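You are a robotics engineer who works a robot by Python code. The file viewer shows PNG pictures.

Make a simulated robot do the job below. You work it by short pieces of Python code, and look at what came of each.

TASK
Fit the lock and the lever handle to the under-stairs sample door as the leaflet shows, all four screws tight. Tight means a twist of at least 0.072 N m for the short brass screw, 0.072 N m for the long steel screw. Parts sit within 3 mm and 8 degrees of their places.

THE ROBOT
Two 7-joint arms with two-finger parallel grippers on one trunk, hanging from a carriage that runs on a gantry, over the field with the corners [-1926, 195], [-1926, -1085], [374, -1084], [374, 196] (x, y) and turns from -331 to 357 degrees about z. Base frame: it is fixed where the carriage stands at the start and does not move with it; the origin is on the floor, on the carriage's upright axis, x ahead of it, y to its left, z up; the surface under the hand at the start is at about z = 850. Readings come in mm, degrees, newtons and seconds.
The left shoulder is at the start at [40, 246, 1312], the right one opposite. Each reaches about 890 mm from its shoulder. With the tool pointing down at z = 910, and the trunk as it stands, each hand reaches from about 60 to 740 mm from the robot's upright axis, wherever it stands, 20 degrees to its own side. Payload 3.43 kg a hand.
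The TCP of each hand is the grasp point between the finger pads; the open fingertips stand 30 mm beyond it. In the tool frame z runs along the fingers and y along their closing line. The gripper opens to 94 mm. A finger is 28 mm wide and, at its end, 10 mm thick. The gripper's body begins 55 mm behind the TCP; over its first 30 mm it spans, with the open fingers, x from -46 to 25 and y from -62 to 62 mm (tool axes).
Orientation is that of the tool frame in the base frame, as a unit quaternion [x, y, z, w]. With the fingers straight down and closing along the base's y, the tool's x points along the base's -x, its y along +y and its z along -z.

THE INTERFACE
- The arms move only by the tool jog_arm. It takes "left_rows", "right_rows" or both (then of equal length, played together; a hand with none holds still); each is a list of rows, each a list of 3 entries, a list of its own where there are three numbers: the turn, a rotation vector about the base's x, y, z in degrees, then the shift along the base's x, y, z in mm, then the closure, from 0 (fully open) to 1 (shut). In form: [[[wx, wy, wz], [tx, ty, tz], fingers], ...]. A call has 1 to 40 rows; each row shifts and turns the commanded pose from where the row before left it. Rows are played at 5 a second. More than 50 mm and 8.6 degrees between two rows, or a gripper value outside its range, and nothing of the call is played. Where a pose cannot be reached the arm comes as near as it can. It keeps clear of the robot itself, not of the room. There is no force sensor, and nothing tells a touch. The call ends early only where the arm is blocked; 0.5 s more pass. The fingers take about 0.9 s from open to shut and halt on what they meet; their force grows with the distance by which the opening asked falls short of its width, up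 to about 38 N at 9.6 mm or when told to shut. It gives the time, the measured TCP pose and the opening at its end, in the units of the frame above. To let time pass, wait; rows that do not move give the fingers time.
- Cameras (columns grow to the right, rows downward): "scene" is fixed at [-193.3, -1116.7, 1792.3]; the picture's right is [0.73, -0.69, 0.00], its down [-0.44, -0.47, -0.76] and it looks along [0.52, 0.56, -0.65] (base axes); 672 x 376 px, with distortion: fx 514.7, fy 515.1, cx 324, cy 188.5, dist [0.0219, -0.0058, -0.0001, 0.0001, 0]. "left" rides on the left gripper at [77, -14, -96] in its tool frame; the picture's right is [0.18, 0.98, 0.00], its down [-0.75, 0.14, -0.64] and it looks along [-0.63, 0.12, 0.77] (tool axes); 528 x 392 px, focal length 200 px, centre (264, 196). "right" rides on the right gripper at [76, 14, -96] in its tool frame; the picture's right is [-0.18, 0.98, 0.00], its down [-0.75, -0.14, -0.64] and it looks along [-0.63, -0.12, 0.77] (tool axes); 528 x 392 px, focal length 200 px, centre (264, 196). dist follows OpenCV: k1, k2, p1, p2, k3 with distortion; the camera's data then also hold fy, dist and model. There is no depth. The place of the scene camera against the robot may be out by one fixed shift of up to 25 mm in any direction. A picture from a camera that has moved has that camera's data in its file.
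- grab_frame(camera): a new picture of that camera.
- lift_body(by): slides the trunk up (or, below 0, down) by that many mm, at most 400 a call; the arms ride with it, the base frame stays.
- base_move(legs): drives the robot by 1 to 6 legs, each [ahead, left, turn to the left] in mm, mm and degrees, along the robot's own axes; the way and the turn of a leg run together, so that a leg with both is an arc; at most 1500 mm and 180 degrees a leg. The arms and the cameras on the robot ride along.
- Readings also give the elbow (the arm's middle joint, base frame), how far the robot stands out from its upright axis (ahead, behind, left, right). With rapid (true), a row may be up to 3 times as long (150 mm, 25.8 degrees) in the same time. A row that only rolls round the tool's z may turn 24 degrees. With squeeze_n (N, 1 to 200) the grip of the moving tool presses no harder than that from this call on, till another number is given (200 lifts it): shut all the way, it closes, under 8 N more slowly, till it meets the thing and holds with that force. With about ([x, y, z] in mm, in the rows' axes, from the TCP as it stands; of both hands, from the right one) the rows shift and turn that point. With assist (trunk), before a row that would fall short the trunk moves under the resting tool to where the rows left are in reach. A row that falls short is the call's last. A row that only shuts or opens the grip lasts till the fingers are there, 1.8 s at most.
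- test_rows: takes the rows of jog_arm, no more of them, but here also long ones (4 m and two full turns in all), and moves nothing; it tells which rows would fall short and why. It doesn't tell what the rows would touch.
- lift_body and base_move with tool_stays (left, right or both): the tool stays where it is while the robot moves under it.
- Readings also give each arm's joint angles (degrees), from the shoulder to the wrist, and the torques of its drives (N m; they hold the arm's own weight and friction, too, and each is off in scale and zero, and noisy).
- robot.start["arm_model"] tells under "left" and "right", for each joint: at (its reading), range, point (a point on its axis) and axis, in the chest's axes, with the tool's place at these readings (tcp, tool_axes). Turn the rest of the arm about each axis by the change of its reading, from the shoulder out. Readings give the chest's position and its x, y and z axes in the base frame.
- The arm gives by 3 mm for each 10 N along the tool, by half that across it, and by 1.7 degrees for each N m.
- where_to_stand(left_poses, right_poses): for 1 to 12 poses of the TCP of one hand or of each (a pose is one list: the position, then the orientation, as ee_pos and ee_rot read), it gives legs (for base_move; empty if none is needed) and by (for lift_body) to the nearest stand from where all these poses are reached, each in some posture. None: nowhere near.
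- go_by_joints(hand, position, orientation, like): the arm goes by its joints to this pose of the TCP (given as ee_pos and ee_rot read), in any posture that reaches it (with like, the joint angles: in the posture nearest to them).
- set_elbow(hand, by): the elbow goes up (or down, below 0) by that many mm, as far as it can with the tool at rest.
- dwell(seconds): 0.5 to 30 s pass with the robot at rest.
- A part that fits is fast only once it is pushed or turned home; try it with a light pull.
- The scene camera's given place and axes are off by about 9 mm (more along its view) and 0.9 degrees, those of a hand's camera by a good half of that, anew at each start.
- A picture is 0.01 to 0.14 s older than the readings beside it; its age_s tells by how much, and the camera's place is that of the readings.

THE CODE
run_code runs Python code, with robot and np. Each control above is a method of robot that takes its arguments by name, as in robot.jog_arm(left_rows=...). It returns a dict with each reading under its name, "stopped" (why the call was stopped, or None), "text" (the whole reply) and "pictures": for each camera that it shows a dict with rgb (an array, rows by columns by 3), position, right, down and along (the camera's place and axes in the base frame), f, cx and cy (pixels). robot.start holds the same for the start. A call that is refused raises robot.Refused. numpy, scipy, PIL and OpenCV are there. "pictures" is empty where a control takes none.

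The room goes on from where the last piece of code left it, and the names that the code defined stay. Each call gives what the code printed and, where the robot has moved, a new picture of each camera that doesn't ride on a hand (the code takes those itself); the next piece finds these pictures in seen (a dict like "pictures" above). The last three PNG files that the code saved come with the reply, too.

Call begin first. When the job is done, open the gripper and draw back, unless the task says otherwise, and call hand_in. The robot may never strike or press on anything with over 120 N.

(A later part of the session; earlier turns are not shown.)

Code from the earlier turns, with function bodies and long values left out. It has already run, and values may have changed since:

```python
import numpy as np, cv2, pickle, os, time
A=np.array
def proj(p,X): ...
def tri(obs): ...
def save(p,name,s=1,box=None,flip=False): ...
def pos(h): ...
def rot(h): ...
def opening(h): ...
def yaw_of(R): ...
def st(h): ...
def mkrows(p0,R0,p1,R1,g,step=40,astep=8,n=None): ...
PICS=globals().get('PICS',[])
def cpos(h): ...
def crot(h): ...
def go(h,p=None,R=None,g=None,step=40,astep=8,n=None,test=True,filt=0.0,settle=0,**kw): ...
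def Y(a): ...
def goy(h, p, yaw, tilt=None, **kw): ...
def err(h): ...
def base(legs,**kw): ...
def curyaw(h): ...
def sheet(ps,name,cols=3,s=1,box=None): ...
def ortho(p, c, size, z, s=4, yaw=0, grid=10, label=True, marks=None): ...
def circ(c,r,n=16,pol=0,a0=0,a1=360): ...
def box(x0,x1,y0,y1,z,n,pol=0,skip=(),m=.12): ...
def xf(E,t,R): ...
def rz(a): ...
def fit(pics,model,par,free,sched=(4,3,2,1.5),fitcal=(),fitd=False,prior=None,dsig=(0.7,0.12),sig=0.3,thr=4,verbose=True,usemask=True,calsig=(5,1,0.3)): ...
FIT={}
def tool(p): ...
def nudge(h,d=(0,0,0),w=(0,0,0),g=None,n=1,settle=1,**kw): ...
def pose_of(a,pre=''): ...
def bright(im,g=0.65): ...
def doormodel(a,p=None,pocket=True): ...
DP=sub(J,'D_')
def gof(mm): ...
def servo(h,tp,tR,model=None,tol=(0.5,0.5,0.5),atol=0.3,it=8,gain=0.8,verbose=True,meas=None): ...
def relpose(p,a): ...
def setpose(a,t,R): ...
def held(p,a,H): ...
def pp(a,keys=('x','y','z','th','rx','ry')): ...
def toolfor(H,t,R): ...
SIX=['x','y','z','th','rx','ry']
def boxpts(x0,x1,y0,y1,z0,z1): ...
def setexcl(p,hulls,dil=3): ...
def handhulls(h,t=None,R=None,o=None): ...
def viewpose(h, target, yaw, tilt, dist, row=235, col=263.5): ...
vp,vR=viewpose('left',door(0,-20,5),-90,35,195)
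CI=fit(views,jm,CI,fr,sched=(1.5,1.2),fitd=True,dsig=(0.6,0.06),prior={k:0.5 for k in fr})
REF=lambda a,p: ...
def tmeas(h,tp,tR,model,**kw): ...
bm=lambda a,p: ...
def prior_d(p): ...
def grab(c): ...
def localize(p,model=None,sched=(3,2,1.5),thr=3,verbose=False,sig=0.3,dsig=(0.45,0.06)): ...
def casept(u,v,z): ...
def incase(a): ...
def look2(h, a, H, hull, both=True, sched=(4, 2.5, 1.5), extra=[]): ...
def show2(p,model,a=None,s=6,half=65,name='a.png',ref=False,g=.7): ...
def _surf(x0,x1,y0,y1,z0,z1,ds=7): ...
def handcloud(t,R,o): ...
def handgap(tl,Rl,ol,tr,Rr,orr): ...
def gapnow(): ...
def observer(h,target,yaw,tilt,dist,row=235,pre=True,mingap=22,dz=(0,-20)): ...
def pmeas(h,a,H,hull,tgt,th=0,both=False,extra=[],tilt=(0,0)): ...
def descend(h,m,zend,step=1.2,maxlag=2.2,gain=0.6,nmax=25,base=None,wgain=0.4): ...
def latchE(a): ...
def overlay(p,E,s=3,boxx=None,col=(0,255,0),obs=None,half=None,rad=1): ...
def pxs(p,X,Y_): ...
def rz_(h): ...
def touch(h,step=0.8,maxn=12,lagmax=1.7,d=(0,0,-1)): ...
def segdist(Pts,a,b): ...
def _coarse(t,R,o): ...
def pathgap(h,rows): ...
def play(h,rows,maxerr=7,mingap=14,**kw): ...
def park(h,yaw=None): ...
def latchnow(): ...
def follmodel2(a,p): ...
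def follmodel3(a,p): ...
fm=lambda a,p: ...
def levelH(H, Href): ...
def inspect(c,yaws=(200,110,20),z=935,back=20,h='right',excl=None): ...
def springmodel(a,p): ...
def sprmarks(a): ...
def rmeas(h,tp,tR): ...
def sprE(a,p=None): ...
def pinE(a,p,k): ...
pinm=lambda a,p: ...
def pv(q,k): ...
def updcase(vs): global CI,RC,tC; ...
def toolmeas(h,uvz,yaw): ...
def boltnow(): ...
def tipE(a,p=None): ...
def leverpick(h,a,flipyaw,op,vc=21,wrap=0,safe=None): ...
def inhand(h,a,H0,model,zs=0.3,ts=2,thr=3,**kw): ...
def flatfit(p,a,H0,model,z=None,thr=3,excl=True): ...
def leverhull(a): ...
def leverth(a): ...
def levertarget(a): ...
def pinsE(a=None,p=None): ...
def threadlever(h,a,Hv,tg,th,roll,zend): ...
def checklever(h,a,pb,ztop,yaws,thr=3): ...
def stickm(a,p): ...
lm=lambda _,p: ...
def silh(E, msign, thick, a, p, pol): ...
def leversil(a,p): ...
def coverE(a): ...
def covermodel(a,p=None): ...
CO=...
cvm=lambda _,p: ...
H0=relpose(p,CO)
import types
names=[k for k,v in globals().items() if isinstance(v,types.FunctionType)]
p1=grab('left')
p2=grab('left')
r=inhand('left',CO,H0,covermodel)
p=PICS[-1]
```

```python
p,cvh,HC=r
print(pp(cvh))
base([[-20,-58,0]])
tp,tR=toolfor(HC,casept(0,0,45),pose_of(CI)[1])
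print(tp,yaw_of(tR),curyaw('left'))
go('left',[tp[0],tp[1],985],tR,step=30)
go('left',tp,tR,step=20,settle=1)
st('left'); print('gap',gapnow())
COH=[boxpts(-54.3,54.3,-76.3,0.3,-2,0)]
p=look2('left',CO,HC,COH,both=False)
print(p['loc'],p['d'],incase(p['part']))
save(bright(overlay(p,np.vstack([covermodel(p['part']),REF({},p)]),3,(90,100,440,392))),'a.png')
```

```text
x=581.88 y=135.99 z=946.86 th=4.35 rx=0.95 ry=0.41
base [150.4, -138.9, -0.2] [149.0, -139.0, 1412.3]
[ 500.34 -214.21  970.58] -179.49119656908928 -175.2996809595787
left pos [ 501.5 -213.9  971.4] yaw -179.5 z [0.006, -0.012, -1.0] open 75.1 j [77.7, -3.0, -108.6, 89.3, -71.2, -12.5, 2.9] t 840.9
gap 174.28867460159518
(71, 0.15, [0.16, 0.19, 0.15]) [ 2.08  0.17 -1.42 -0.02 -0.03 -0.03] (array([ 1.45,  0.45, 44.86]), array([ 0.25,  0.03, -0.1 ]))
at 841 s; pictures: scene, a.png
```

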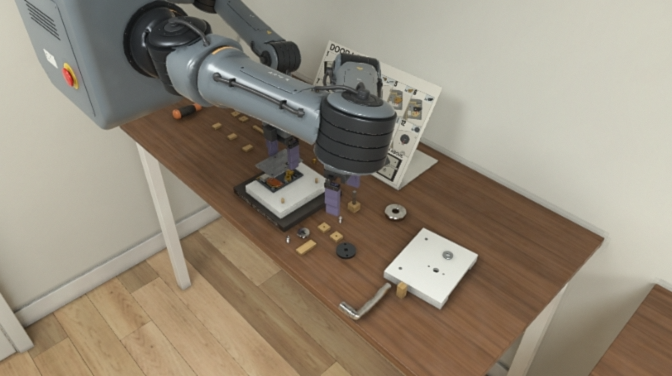

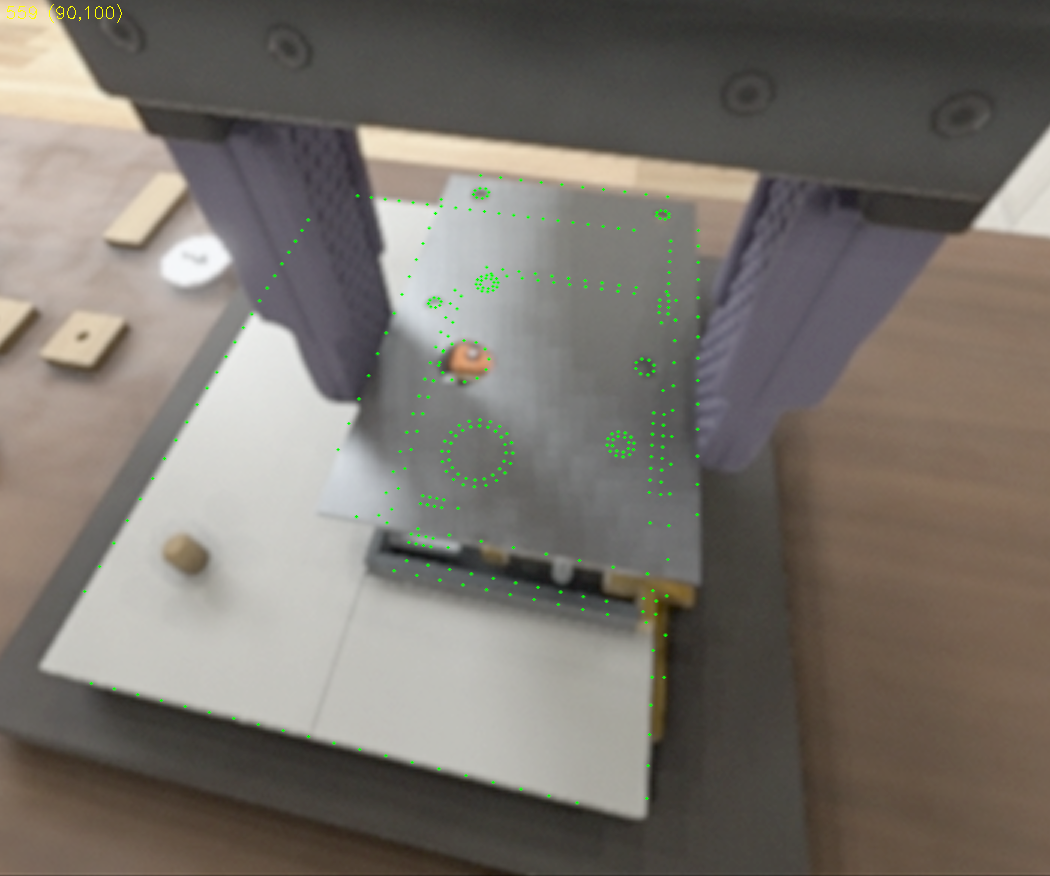

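```python
m=pmeas('left',CO,HC,COH,(0,0,9))
nudge('left',[-1,-0.4,-33],n=3)
p,e,w=servo('left',None,None,meas=m,tol=(0.4,0.4,0.8),atol=0.3,it=8,verbose=2)
print(p['d'],incase(p['part']))
# refit the cover in this picture
q=p; q.pop('excl',None)
b=fit([q],covermodel,p['part'],SIX,sched=(2,1.5),prior=dict(z=0.3,rx=0.5,ry=0.5),thr=3)
print(incase(b),relpose(q,b)[0],HC[0])
save(bright(overlay(p,np.vstack([covermodel(p['part']),doormodel(DP)]),3,(90,100,440,392))),'a.png')
```

```text
servo 0 e [-0.53  1.17 -3.77] w [-0.12 -0.    0.03] (52, 0.1, [0.14, 0.16, 0.13]) id 560
servo 1 e [-0.45 -0.46 -1.55] w [-0.19  0.02  0.03] (46, 0.07, [0.14, 0.16, 0.13]) id 561
servo 2 e [ 1.12 -1.05  0.25] w [0.61 0.13 0.04] (53, 0.14, [0.14, 0.16, 0.13]) id 562
servo 3 e [ 0.14  0.5  -0.41] w [-0.17  0.21  0.04] (53, 0.1, [0.13, 0.16, 0.12]) id 563
servo 4 e [-0.55 -0.22 -0.07] w [-0.19  0.07  0.06] (43, 0.09, [0.14, 0.16, 0.13]) id 564
servo 5 e [-0.    0.22  0.43] w [ 0.19 -0.24  0.06] (52, 0.07, [0.13, 0.16, 0.12]) id 565
[ 1.01 -0.48 -0.75  0.   -0.03  0.11] (array([-0.07, -0.29,  8.51]), array([-0.19,  0.24, -0.06]))
n 70 med|r| 0.18 x=485.00(0.10) y=-177.06(0.06) z=906.78(0.19) th=0.29(0.09) rx=-0.20(0.20) ry=0.67(0.18)
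(array([0.85, 0.03, 9.01]), array([-0.19,  0.64,  0.14])) [-15.08 -38.03  26.58] [-16.   -37.73  27.08]
at 845 s; pictures: scene, a.png
```

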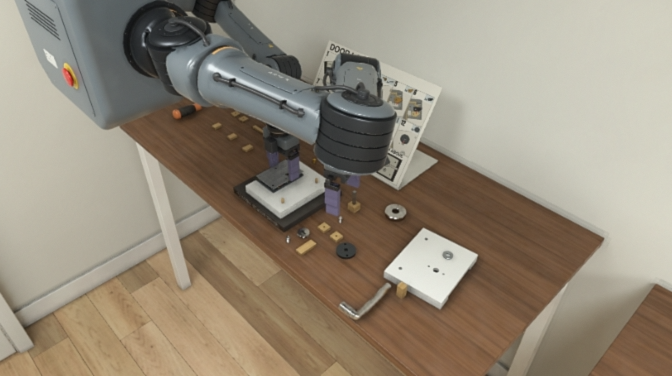

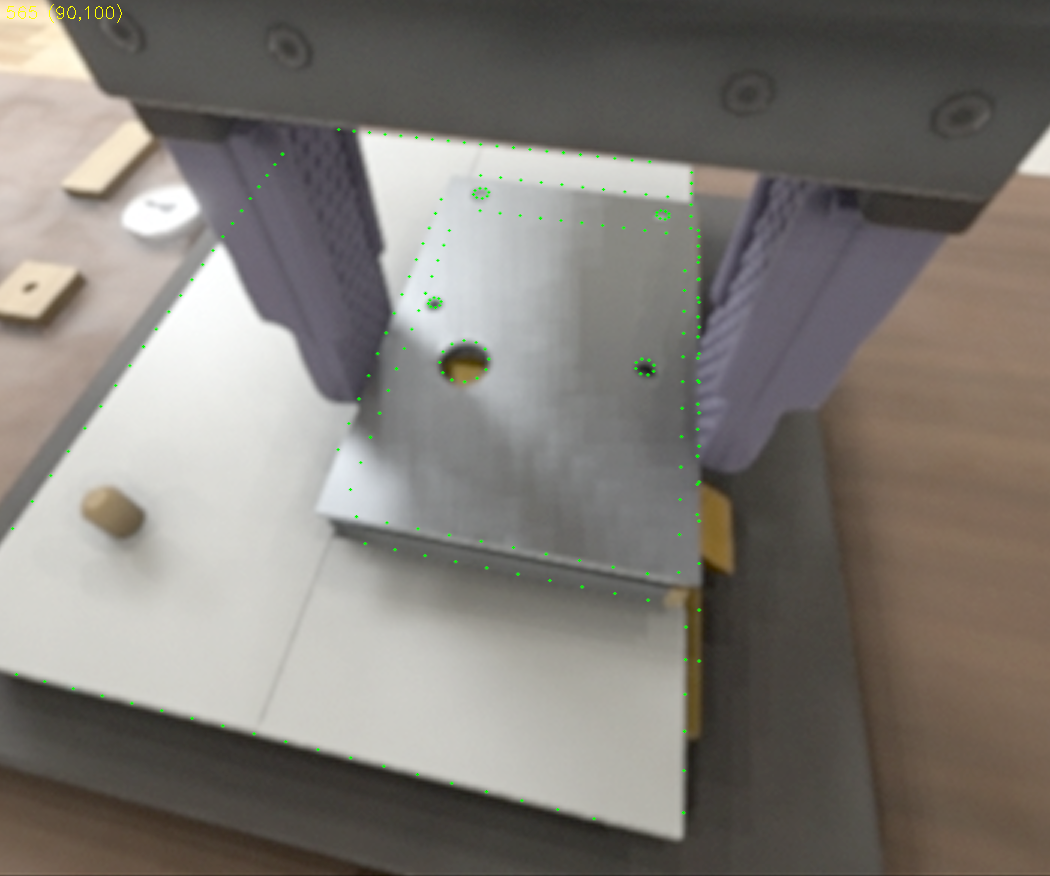

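```python
tg=casept(-20,-45,5)
for yaw in (45,60,75):
  for tilt in (15,25):
    d=120
    while True:
        vp,vR=viewpose('right',tg,yaw,tilt,d)
        gp=handgap(vp,vR.as_matrix(),94,pos('left'),rot('left').as_matrix(),opening('left'))
        if gp>=25: break
        d+=5
    print(yaw,tilt,d,vp,'tips z',(vp+vR.as_matrix()[:,2]*30)[2])
```

```text
45 15 290 [ 388.75 -284.33 1040.74] tips z 1011.7574960529183
45 25 265 [ 388.33 -287.56 1006.72] tips z 979.5354456931229
60 15 295 [ 405.38 -304.5  1044.38] tips z 1015.4040582376339
60 25 270 [ 405.52 -308.23 1009.73] tips z 982.5365924511906
75 15 295 [ 428.7  -316.94 1044.38] tips z 1015.4040582376339
75 25 270 [ 429.8  -320.51 1009.73] tips z 982.5365924511906
at 845 s; pictures: none, as the robot has not moved
```

```python
observer('right',tg,60,25,270,mingap=25)
print(gapnow())
def coverboth(H):
    p=look2('left',CO,H,COH,both=True); q=p['other']
    p.pop('excl',None); setexcl(q,handhulls('left',*tool(p)),2)
    b=fit([p,q],covermodel,p['part'],SIX,sched=(2,1.5),prior=dict(z=0.8,rx=0.7,ry=0.7),thr=3)
    print(p['loc'],q['loc'],[len(x) for x in FIT['res']],'incase',incase(b),'in hand',relpose(p,b)[0])
    return p,q,b
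p,q,b=coverboth(HC)
sheet([bright(overlay(x,np.vstack([covermodel(b),doormodel(DP)]),s,bx)) for x,s,bx in((p,3,(120,110,400,350)),(q,6,(190,170,330,290)))],'a.png',2)
```

```text
Traceback (most recent call last):
  File "code117", line 1, in <module>
    observer('right',tg,60,25,270,mingap=25)
    ~~~~~~~~^^^^^^^^^^^^^^^^^^^^^^^^^^^^^^^^
RuntimeError: right hand would fall short: row 4, 5, 6, 7 (row 4: joint 4 at its end (1 is at the shoulder); short by 10.0 mm and 3.0 degrees; the last pose is in reach with the trunk moved by 50.0 mm; with assist the robot looks for a place from which the rows are in reach)
at 845 s; pictures: scene
```

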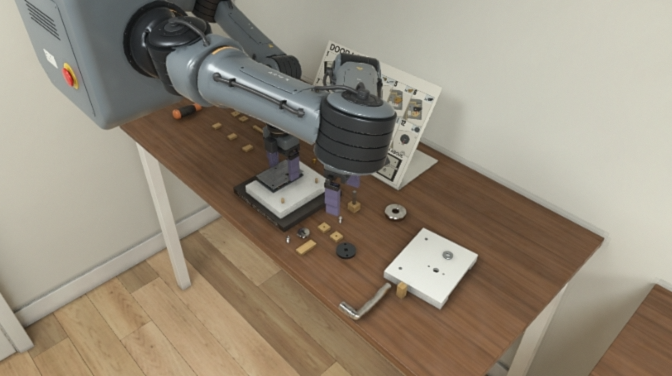

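```python
for yaw in (90,105,120):
  for tilt in (25,35):
    d=120
    while True:
        vp,vR=viewpose('right',tg,yaw,tilt,d)
        gp=handgap(vp,vR.as_matrix(),94,pos('left'),rot('left').as_matrix(),opening('left'))
        if gp>=25: break
        d+=5
    rows=mkrows(cpos('right'),crot('right'),vp,vR,0)
    t=robot.test_rows(right_rows=rows)['text']
    print(yaw,tilt,d,vp,'tips z %.0f'%(vp+vR.as_matrix()[:,2]*30)[2],t[:80],np.round(pathgap('right',rows)))
```

```text
90 25 280 [ 455.64 -334.03 1015.73] tips z 989 every row is in reach [182. 152. 123.  93.  63.  28.]
90 35 250 [ 458.03 -325.31  981.  ] tips z 956 every row is in reach [182. 156. 130. 105.  78.  48.  26.]
105 25 295 [ 486.84 -344.29 1024.73] tips z 998 every row is in reach [182. 152. 122.  92.  61.  25.]
105 35 275 [ 488.77 -345.37  992.32] tips z 968 every row is in reach [182. 157. 133. 108.  83.  52.  25.]
120 25 310 [ 522.62 -345.23 1033.74] tips z 1007 every row is in reach [182. 155. 129. 102.  77.  48.  28.]
120 35 290 [ 525.45 -346.96  999.11] tips z 975 every row is in reach [182. 155. 129. 102.  76.  47.  28.]
at 845 s; pictures: scene
```

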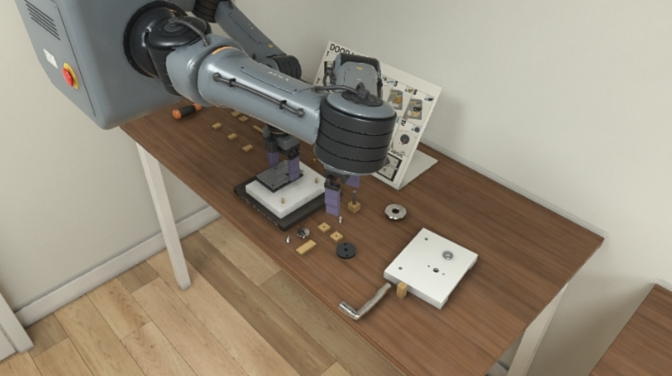

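```python
vp,vR=viewpose('right',tg,90,35,255)
go('right',vp,vR,g=0,step=25,settle=1)
print(gapnow())
def coverboth(H):
    p=look2('left',CO,H,COH,both=True); q=p['other']
    p.pop('excl',None); setexcl(q,handhulls('left',*tool(p)),2)
    b=fit([p,q],covermodel,p['part'],SIX,sched=(2,1.5),prior=dict(z=0.8,rx=0.7,ry=0.7),thr=3)
    print(p['loc'],q['loc'],[len(x) for x in FIT['res']],'incase',incase(b),'in hand',relpose(p,b)[0])
    return p,q,b
p,q,b=coverboth(HC)
sheet([bright(overlay(x,np.vstack([covermodel(b),doormodel(DP)]),s,bx)) for x,s,bx in((p,3,(120,110,400,350)),(q,5,(180,160,348,304)))],'a.png',2)
```

```text
27.60433647396928
n 104 med|r| 0.25 x=484.82(0.10) y=-177.41(0.05) z=906.66(0.15) th=0.51(0.09) rx=-0.29(0.14) ry=0.46(0.15)
(52, 0.1, [0.13, 0.16, 0.12]) (92, 0.1, [0.22, 0.12, 0.19]) [62, 42] incase (array([ 0.66, -0.32,  8.9 ]), array([-0.28,  0.43,  0.36])) in hand [-15.25 -37.97  26.83]
at 847 s; pictures: scene, a.png
```

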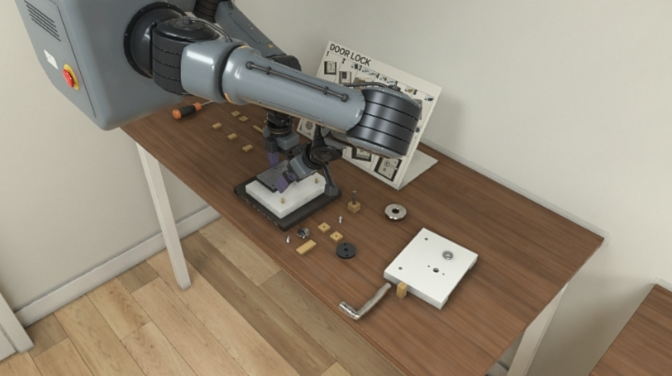

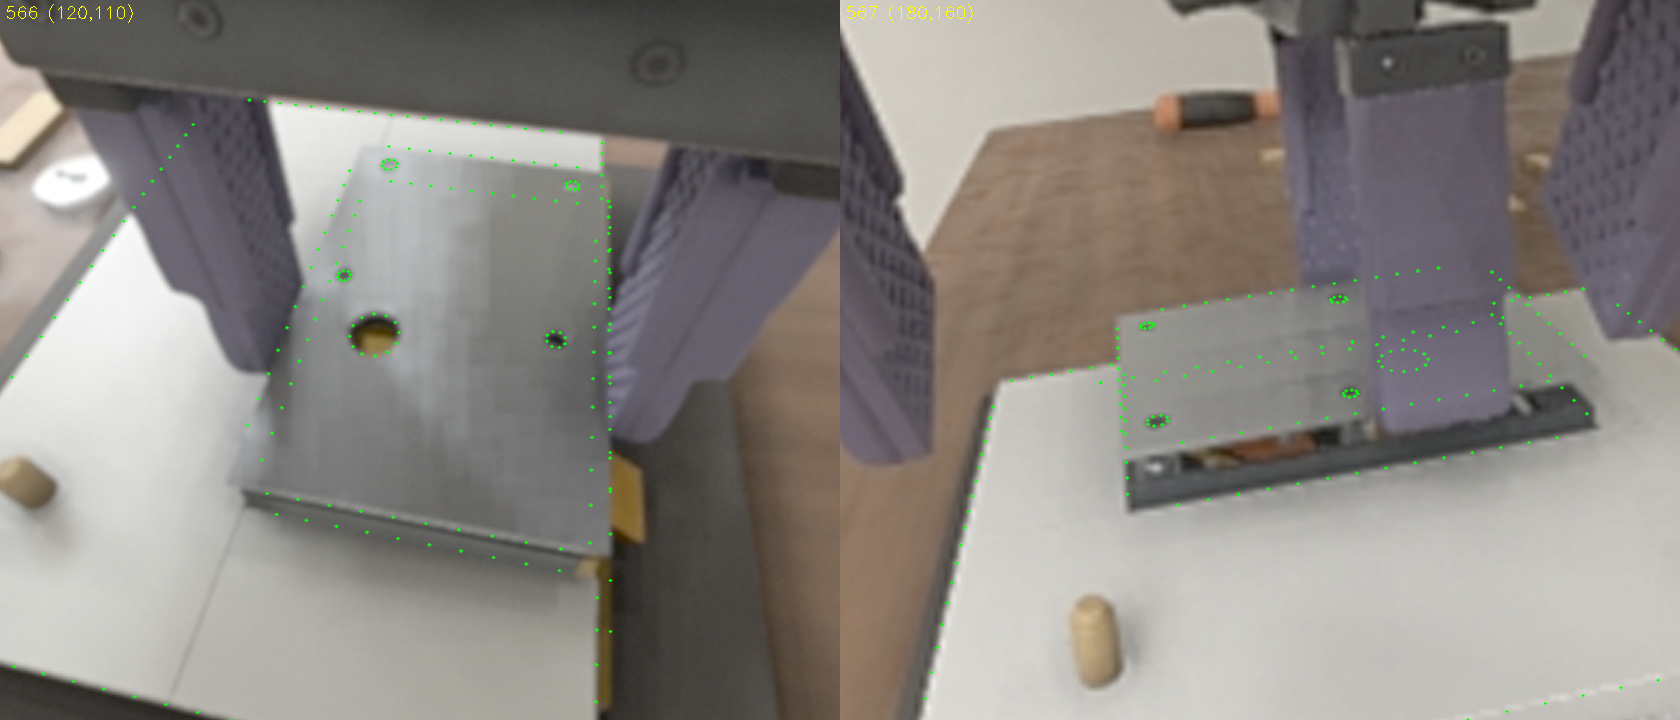

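```python
b['th']-=0.1
HC=relpose(p,b)
m=pmeas('left',CO,HC,COH,(-0.15,-0.15,7.5))
p,e,w=servo('left',None,None,meas=m,tol=(0.35,0.35,0.9),atol=0.3,it=8,verbose=2)
p,lag,off=descend('left',m,2.2,step=0.9,maxlag=1.8,nmax=10)
q=grab('right')
sheet([bright(overlay(x,covermodel(p['part'])[:1],s,bx)) for x,s,bx in((p,3,(120,110,400,350)),(q,5,(180,160,348,304)))],'a.png',2)
```

```text
servo 0 e [-1.16 -0.02 -1.53] w [ 0.26 -0.42 -0.27] (43, 0.09, [0.14, 0.16, 0.13]) id 568
servo 1 e [-0.07 -0.49  0.06] w [-0.14  0.02 -0.3 ] (50, 0.11, [0.13, 0.16, 0.13]) id 569
servo 2 e [0.91 0.58 0.26] w [-0.13 -0.09 -0.22] (33, 0.07, [0.14, 0.16, 0.13]) id 570
servo 3 e [-0.91 -0.26 -0.24] w [-0.05 -0.04  0.05] (43, 0.1, [0.14, 0.16, 0.13]) id 571
servo 4 e [-0.17  0.64  0.09] w [-0.09 -0.06  0.2 ] (47, 0.06, [0.13, 0.16, 0.13]) id 572
servo 5 e [ 0.35 -0.97  0.17] w [ 0.17 -0.22 -0.14] (53, 0.13, [0.13, 0.16, 0.13]) id 573
servo 6 e [-0.43 -0.39 -0.59] w [ 0.07 -0.17 -0.17] (45, 0.09, [0.14, 0.16, 0.13]) id 574
servo 7 e [-0.4   0.35  0.03] w [0.16 0.39 0.34] (43, 0.06, [0.14, 0.16, 0.13]) id 575
0 577 at [-0.18 -0.96  6.59] w [-0.1  -0.09 -0.17] lag 0.2 [18.74 11.13  2.53 -0.05]
1 578 at [-0.46 -0.54  5.71] w [-0.24 -0.04 -0.14] lag 0.1 [18.65 10.9   2.71 -0.05]
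2 579 at [-0.43 -0.09  4.78] w [ 0.15  0.53 -0.15] lag -0.0 [18.   10.9   3.04 -0.37]
3 580 at [-0.35  0.23  3.41] w [ 0.16 -0.19 -0.12] lag -0.5 [18.47 11.56  3.24  0.  ]
4 581 at [-0.36  0.22  3.3 ] w [ 0.15 -0.19 -0.13] lag 0.3 [18.44 11.01  2.34 -0.19]
5 582 at [-0.07 -0.11  3.11] w [-0.41  0.19  0.27] lag 1.0 [17.34 10.03  1.89 -0.17]
6 583 at [-0.06 -0.2   3.36] w [-0.23 -0.1   0.21] lag 2.2 [17.16  9.66  1.31  0.41]
at 855 s; pictures: scene, a.png
```

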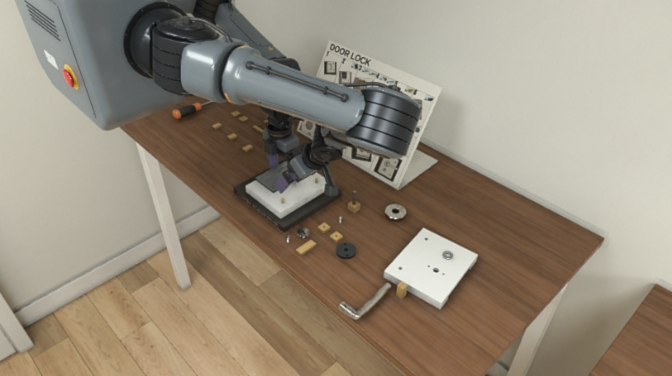

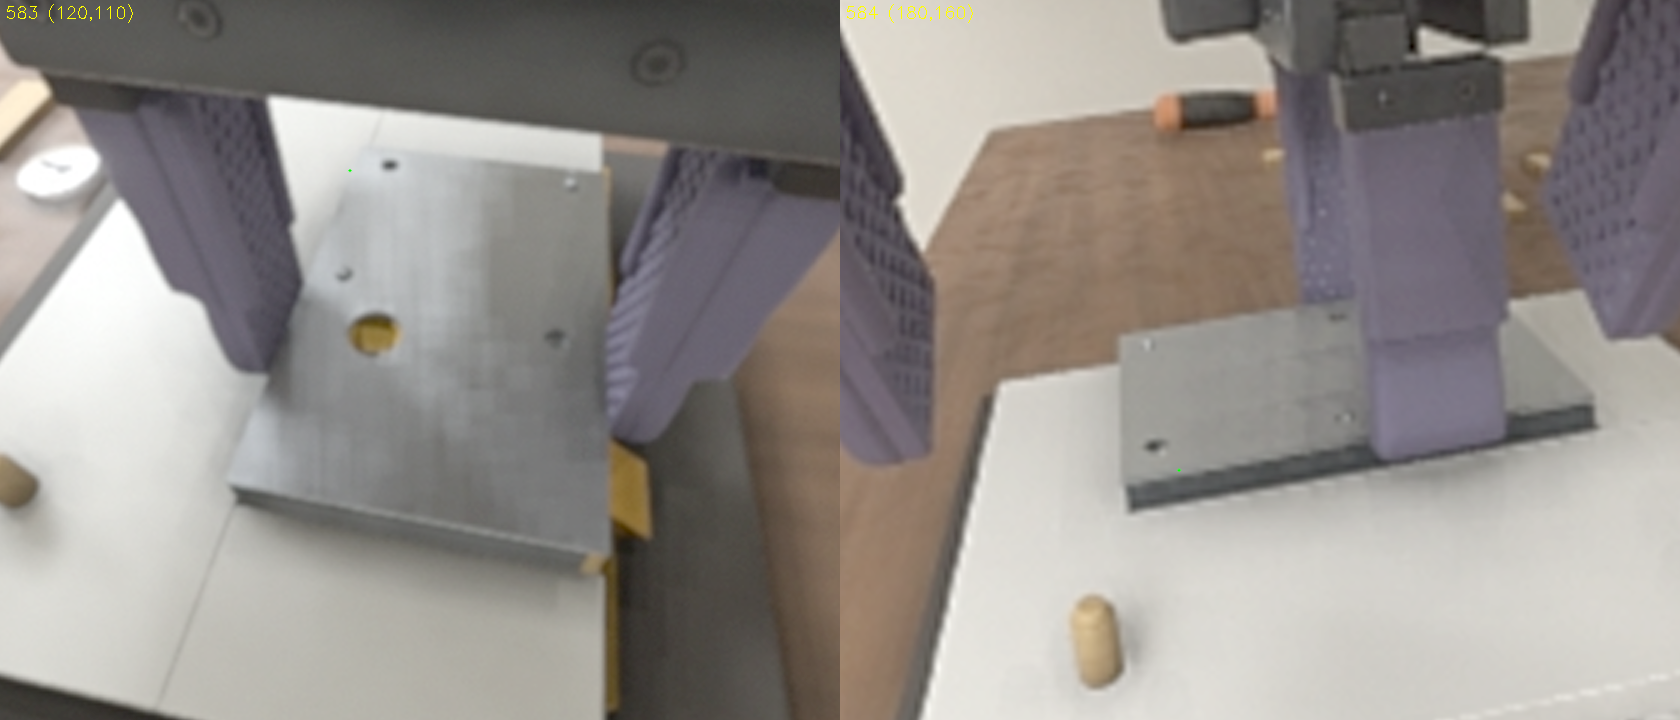

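```python
nudge('left',[0,0,1.3])
nudge('left',g=gof(84),settle=2)
print(opening('left'))
# right hand back first
zt=rot('right').as_matrix()[:,2]
go('right',cpos('right')+[0,-70,40],step=25)
goy('right',[480,-450,1060],100,g=0,filt=0.6)
go('left',cpos('left')+[0,0,60],step=15)
park('left')
EX=[]
vs=inspect(casept(0,-38,0),yaws=(200,110,30),z=945,back=20,h='right',excl=None)
print([v['loc'] for v in vs])
sheet([bright(overlay(v,covermodel(setpose(CO,casept(0,0,3),pose_of(CI)[1]))[:1],3,(130,140,400,380))) for v in vs],'a.png',2)
```

```text
84.2
[(149, 0.46, [0.12, 0.15, 0.11]), (103, 0.25, [0.17, 0.14, 0.07]), (144, 0.53, [0.13, 0.14, 0.1])]
at 873 s; pictures: scene, a.png
```

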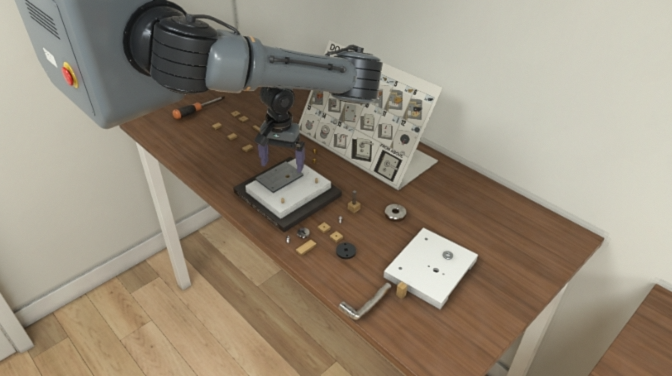

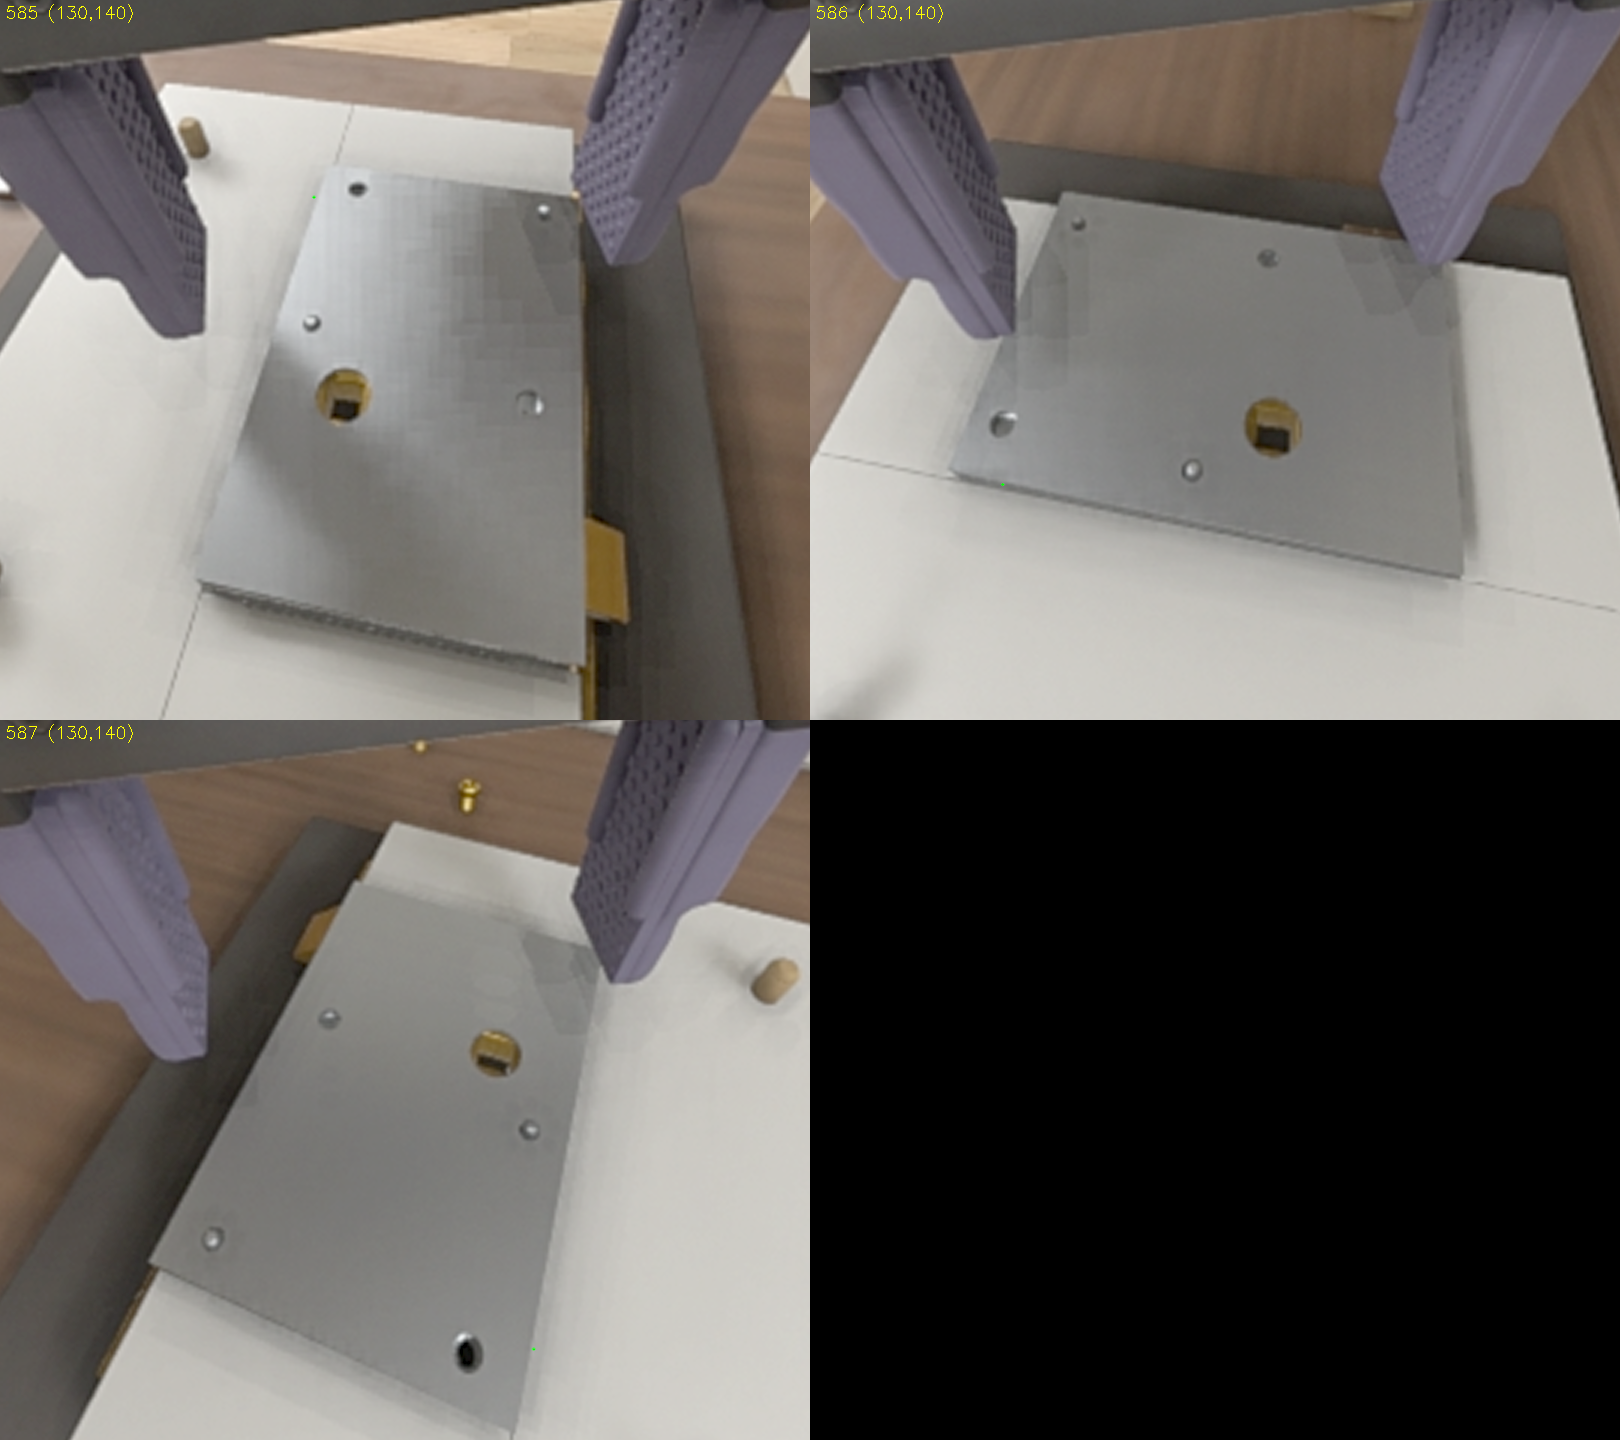

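```python
src='''
def doorout(a=None,p=None): return doormodel(dict(DP,fore=0),pocket=False)
def coverE2(a):
    L=a['L']/2
    E=[box(-L,L,a['v0'],a['v1'],0,[14,10,14,10]),circ([a['hu'],a['hv'],0],a['hr'],14)]
    if a.get('holes',1): E+=[circ([a['au'],a['av'],0],a['ar'],8),circ([a['bu'],a['bv'],0],a['br'],8)]
    return np.vstack(E)
def covermodel2(a,p=None): return xf(coverE2(a),*pose_of(a))
'''
open('lib25.py','w').write(src); exec(src)
CV=setpose(CO,casept(0,0,3),pose_of(CI)[1]); CV.update(ar=2.5,br=2.5)
for v in vs:
    setexcl(v,[xf(boxpts(-55,55,-77,12,-6,3),*pose_of(CI))],2); localize(v,doorout); v.pop('excl'); print(v['loc'],v['d'])
CV=fit(vs,covermodel2,CV,SIX+['hr','ar','br','au','av','bu','bv','hu','hv'],sched=(3,2,1.5),thr=2.5)
print(incase(CV))
sheet([bright(overlay(v,np.vstack([covermodel2(CV),doorout()]),3,(130,140,400,380))) for v in vs]+[bright(ortho(vs[0],casept(0,-38,0),(202.5,180),CV['z'],4))],'a.png',2)
```

```text
(40, 0.05, [0.26, 0.18, 0.15]) [-0.04 -0.21 -0.51 -0.03 -0.02  0.02]
(37, 0.04, [0.19, 0.2, 0.07]) [ 0.08 -0.63  0.11 -0.03 -0.01  0.01]
(40, 0.04, [0.24, 0.18, 0.11]) [-0.3  -0.48  1.75  0.    0.   -0.02]
n 231 med|r| 0.21 x=484.24(0.05) y=-177.12(0.03) z=900.11(0.09) th=-0.24(0.05) rx=0.44(0.12) ry=-0.08(0.09) hr=6.33(0.04) ar=2.41(0.06) br=2.52(0.05) au=7.74(0.09) av=-12.30(0.09) bu=-46.16(0.08) bv=-65.45(0.09) hu=14.01(0.07) hv=-55.04(0.06)
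(array([ 0.09, -0.03,  2.35]), array([ 0.45, -0.11, -0.39]))
at 873 s; pictures: a.png
```

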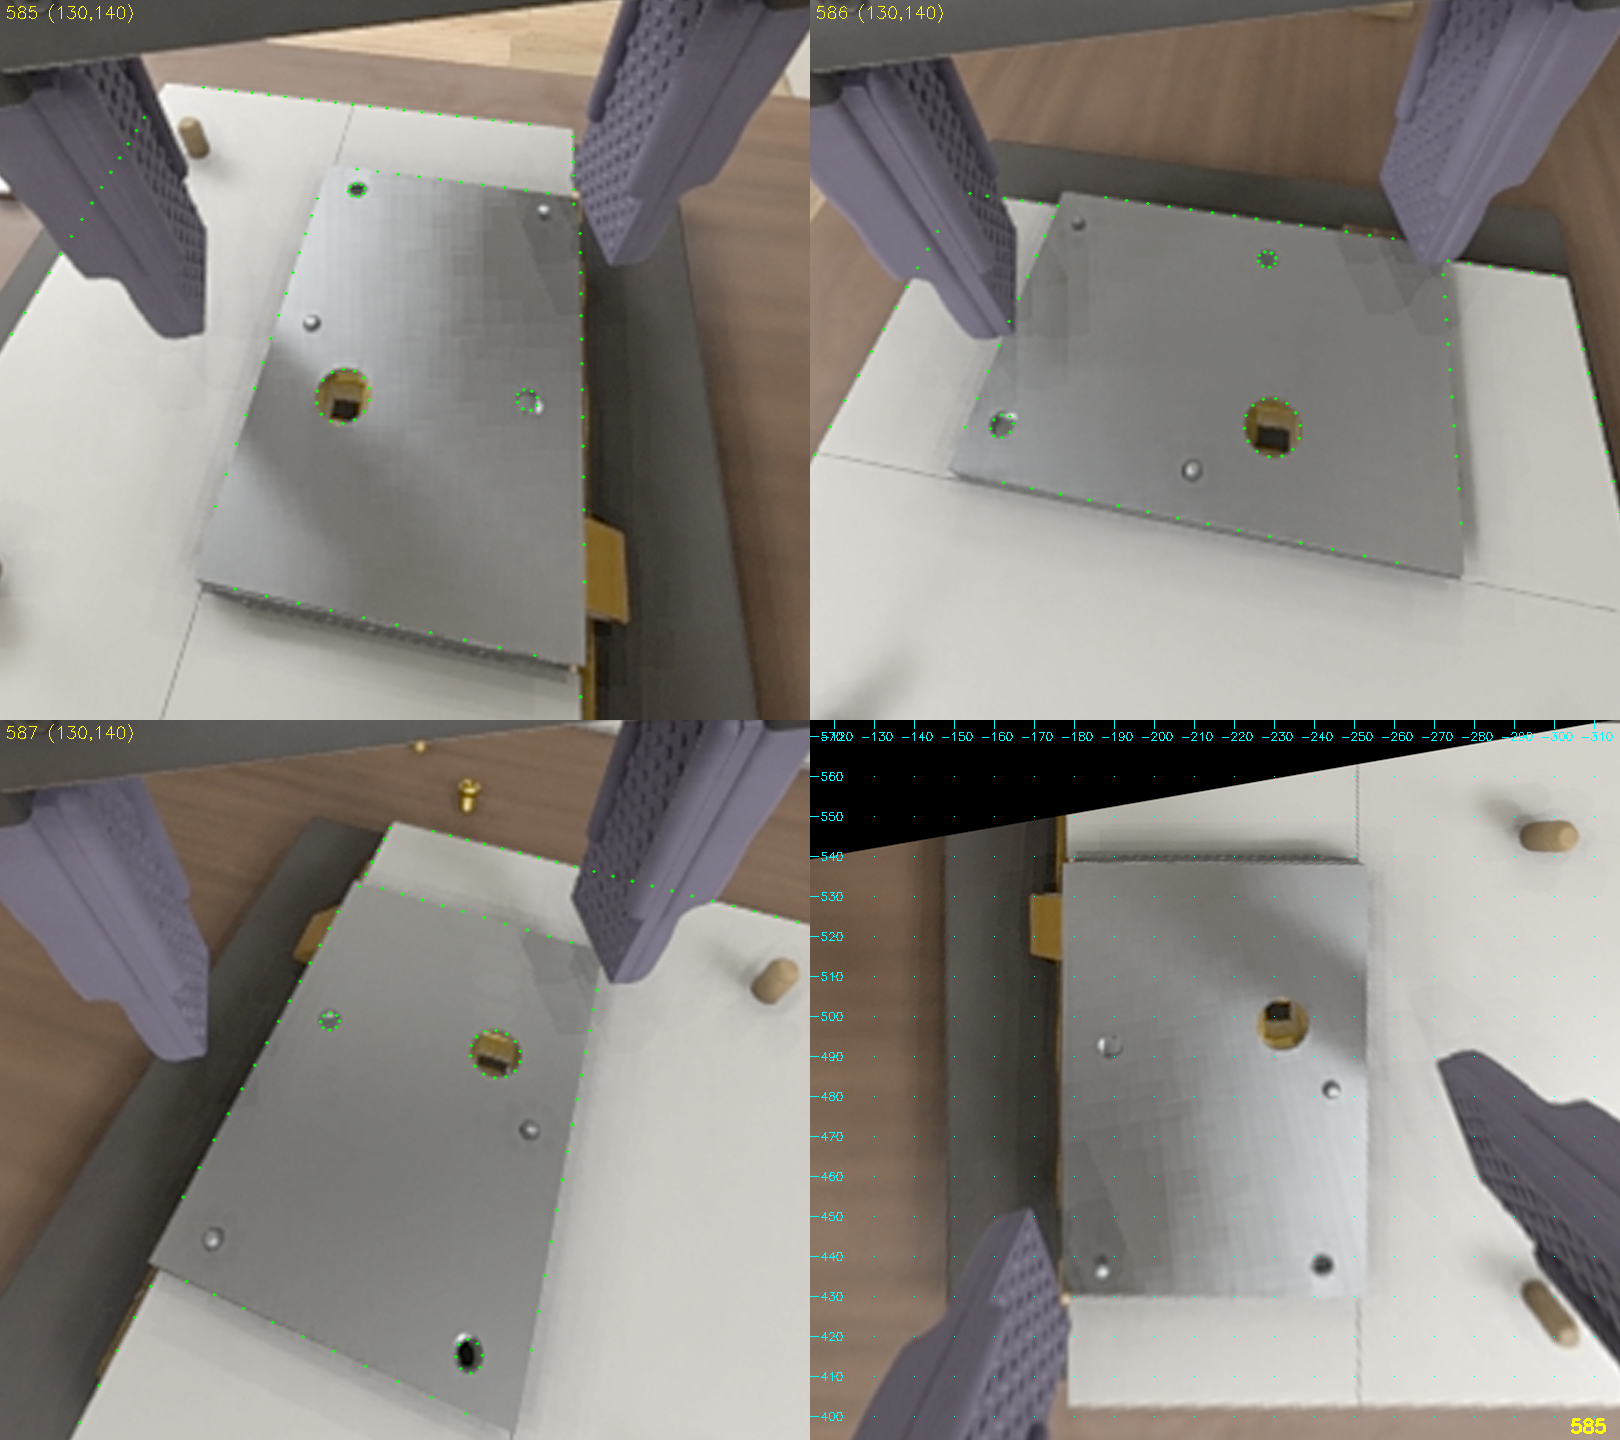

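```python
def REF(a,p): return np.vstack([doorout(),covermodel2(dict(CV,holes=0))])
go('right',cpos('right')+[0,0,20])
S1=[]
for yaw,c,z in ((30,(630,-182),935),(80,(640,-180),930),(120,(630,-185),935)):
    b_=rz(yaw)@A([-25,0,0])
    goy('right',[c[0]+b_[0],c[1]+b_[1],z],yaw,g=0,filt=0.6,settle=1)
    S1.append(grab('right')); st('right')
sheet([bright(overlay(v,doorout(),3,(130,140,400,380))) for v in S1],'a.png',2)
```

```text
right pos [ 608.6 -194.3  933.7] yaw 30.1 z [0.0, 0.0, -1.0] open 93.6 j [74.5, 13.3, -106.9, 80.0, -67.2, -11.5, 126.2] t 875.1
right pos [ 635.  -205.8  928.8] yaw 80.2 z [0.005, 0.007, -1.0] open 93.6 j [81.2, 10.7, -118.3, 76.8, -58.5, -2.0, 77.5] t 876.9
right pos [ 642.  -207.3  936.2] yaw 120.0 z [-0.004, 0.0, -1.0] open 93.6 j [87.3, 7.4, -127.3, 77.8, -52.6, 5.0, 42.6] t 878.4
at 878 s; pictures: scene, a.png
```

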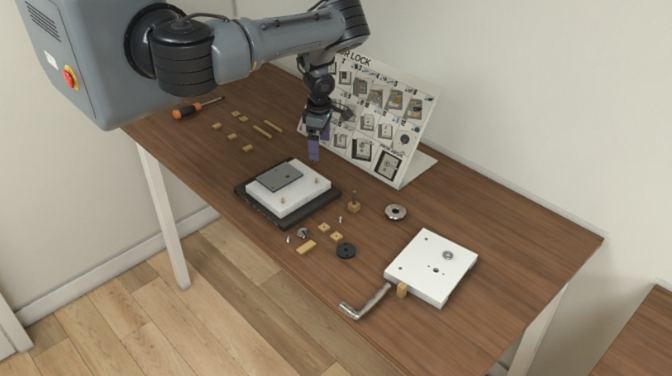

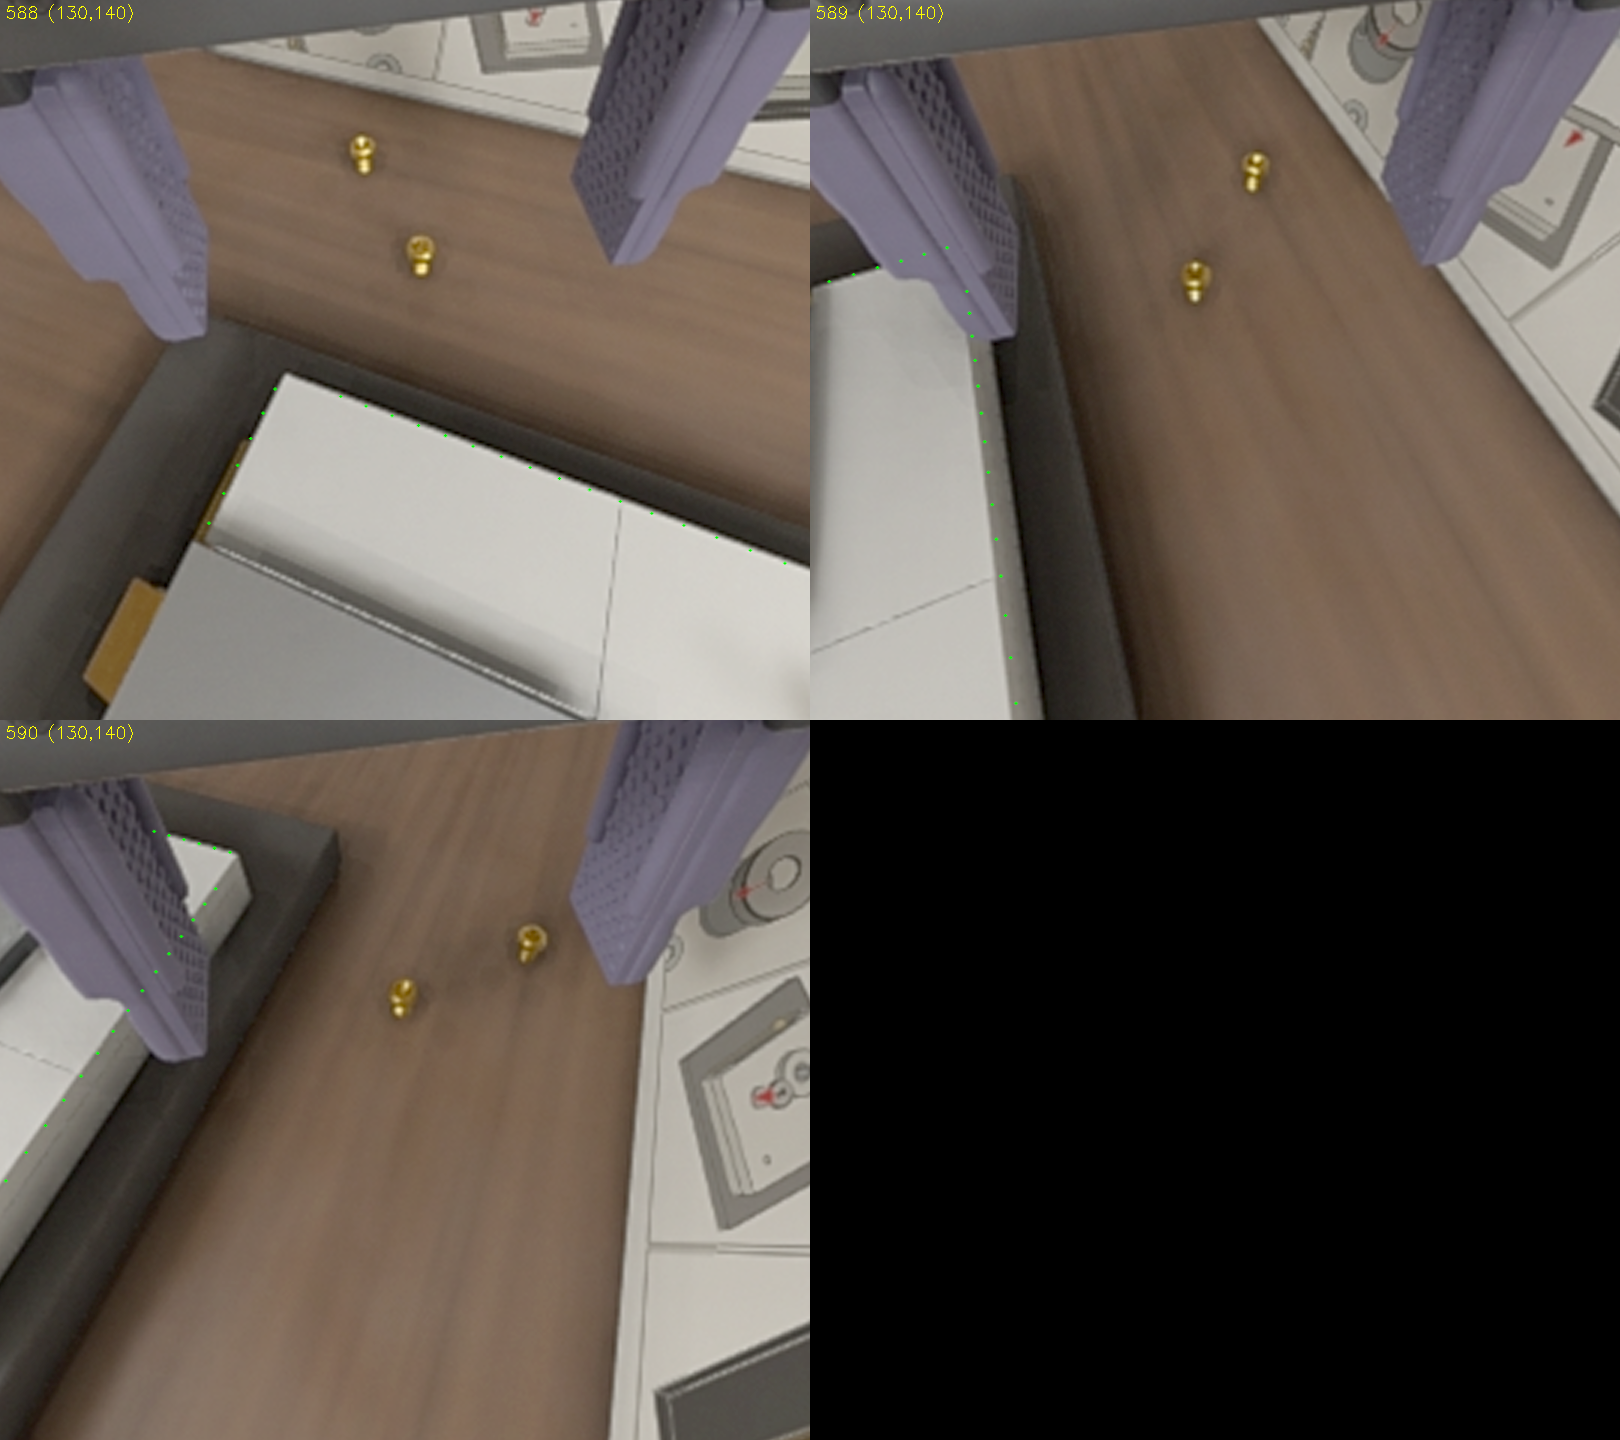

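```python
for v in S1: localize(v); print(v['loc'],v['d'])
h1=tri([(v,*pxs(v,*xy)) for v,xy in zip(S1,[(420,249),(1196,274),(403,992)])]); f1=tri([(v,*pxs(v,*xy)) for v,xy in zip(S1,[(422,272),(1194,297),(401,1013)])])
h2=tri([(v,*pxs(v,*xy)) for v,xy in zip(S1,[(362,147),(1255,164),(532,937)])]); f2=tri([(v,*pxs(v,*xy)) for v,xy in zip(S1,[(365,170),(1252,188),(526,958)])])
print(h1,f1,h2,f2)
def zoom(v,X,half=12,s=20,E=None,g=0.8):
    c=proj(v,X)[0]; b=(int(c[0]-half),int(c[1]-half),int(c[0]-half)+2*half,int(c[1]-half)+2*half)
    return bright(overlay(v,E if E is not None else A([[0,0,0,1,0,0,0.]]),s,b),g)
sheet([zoom(v,(a[0]+b[0])/2) for a,b in((h1,f1),(h2,f2)) for v in S1],'a.png',3)
```

```text
(39, 0.1, [0.14, 0.17, 0.24]) [-1.09  0.15 -0.15  0.03  0.03  0.  ]
(49, 0.11, [0.13, 0.16, 0.17]) [ 1.14 -0.23 -0.15  0.06 -0.05  0.02]
(80, 0.08, [0.1, 0.19, 0.16]) [ 0.95  0.16 -0.61  0.03  0.06 -0.03]
(array([ 635.81, -189.2 ,  861.48]), [0.12, 0.2, 0.08]) (array([ 634.95, -190.15,  848.56]), [0.36, 0.45, 0.31]) (array([ 670.4 , -154.25,  861.63]), [0.06, 0.03, 0.08]) (array([ 670.08, -154.64,  848.56]), [0.23, 0.33, 0.4])
at 878 s; pictures: a.png
```

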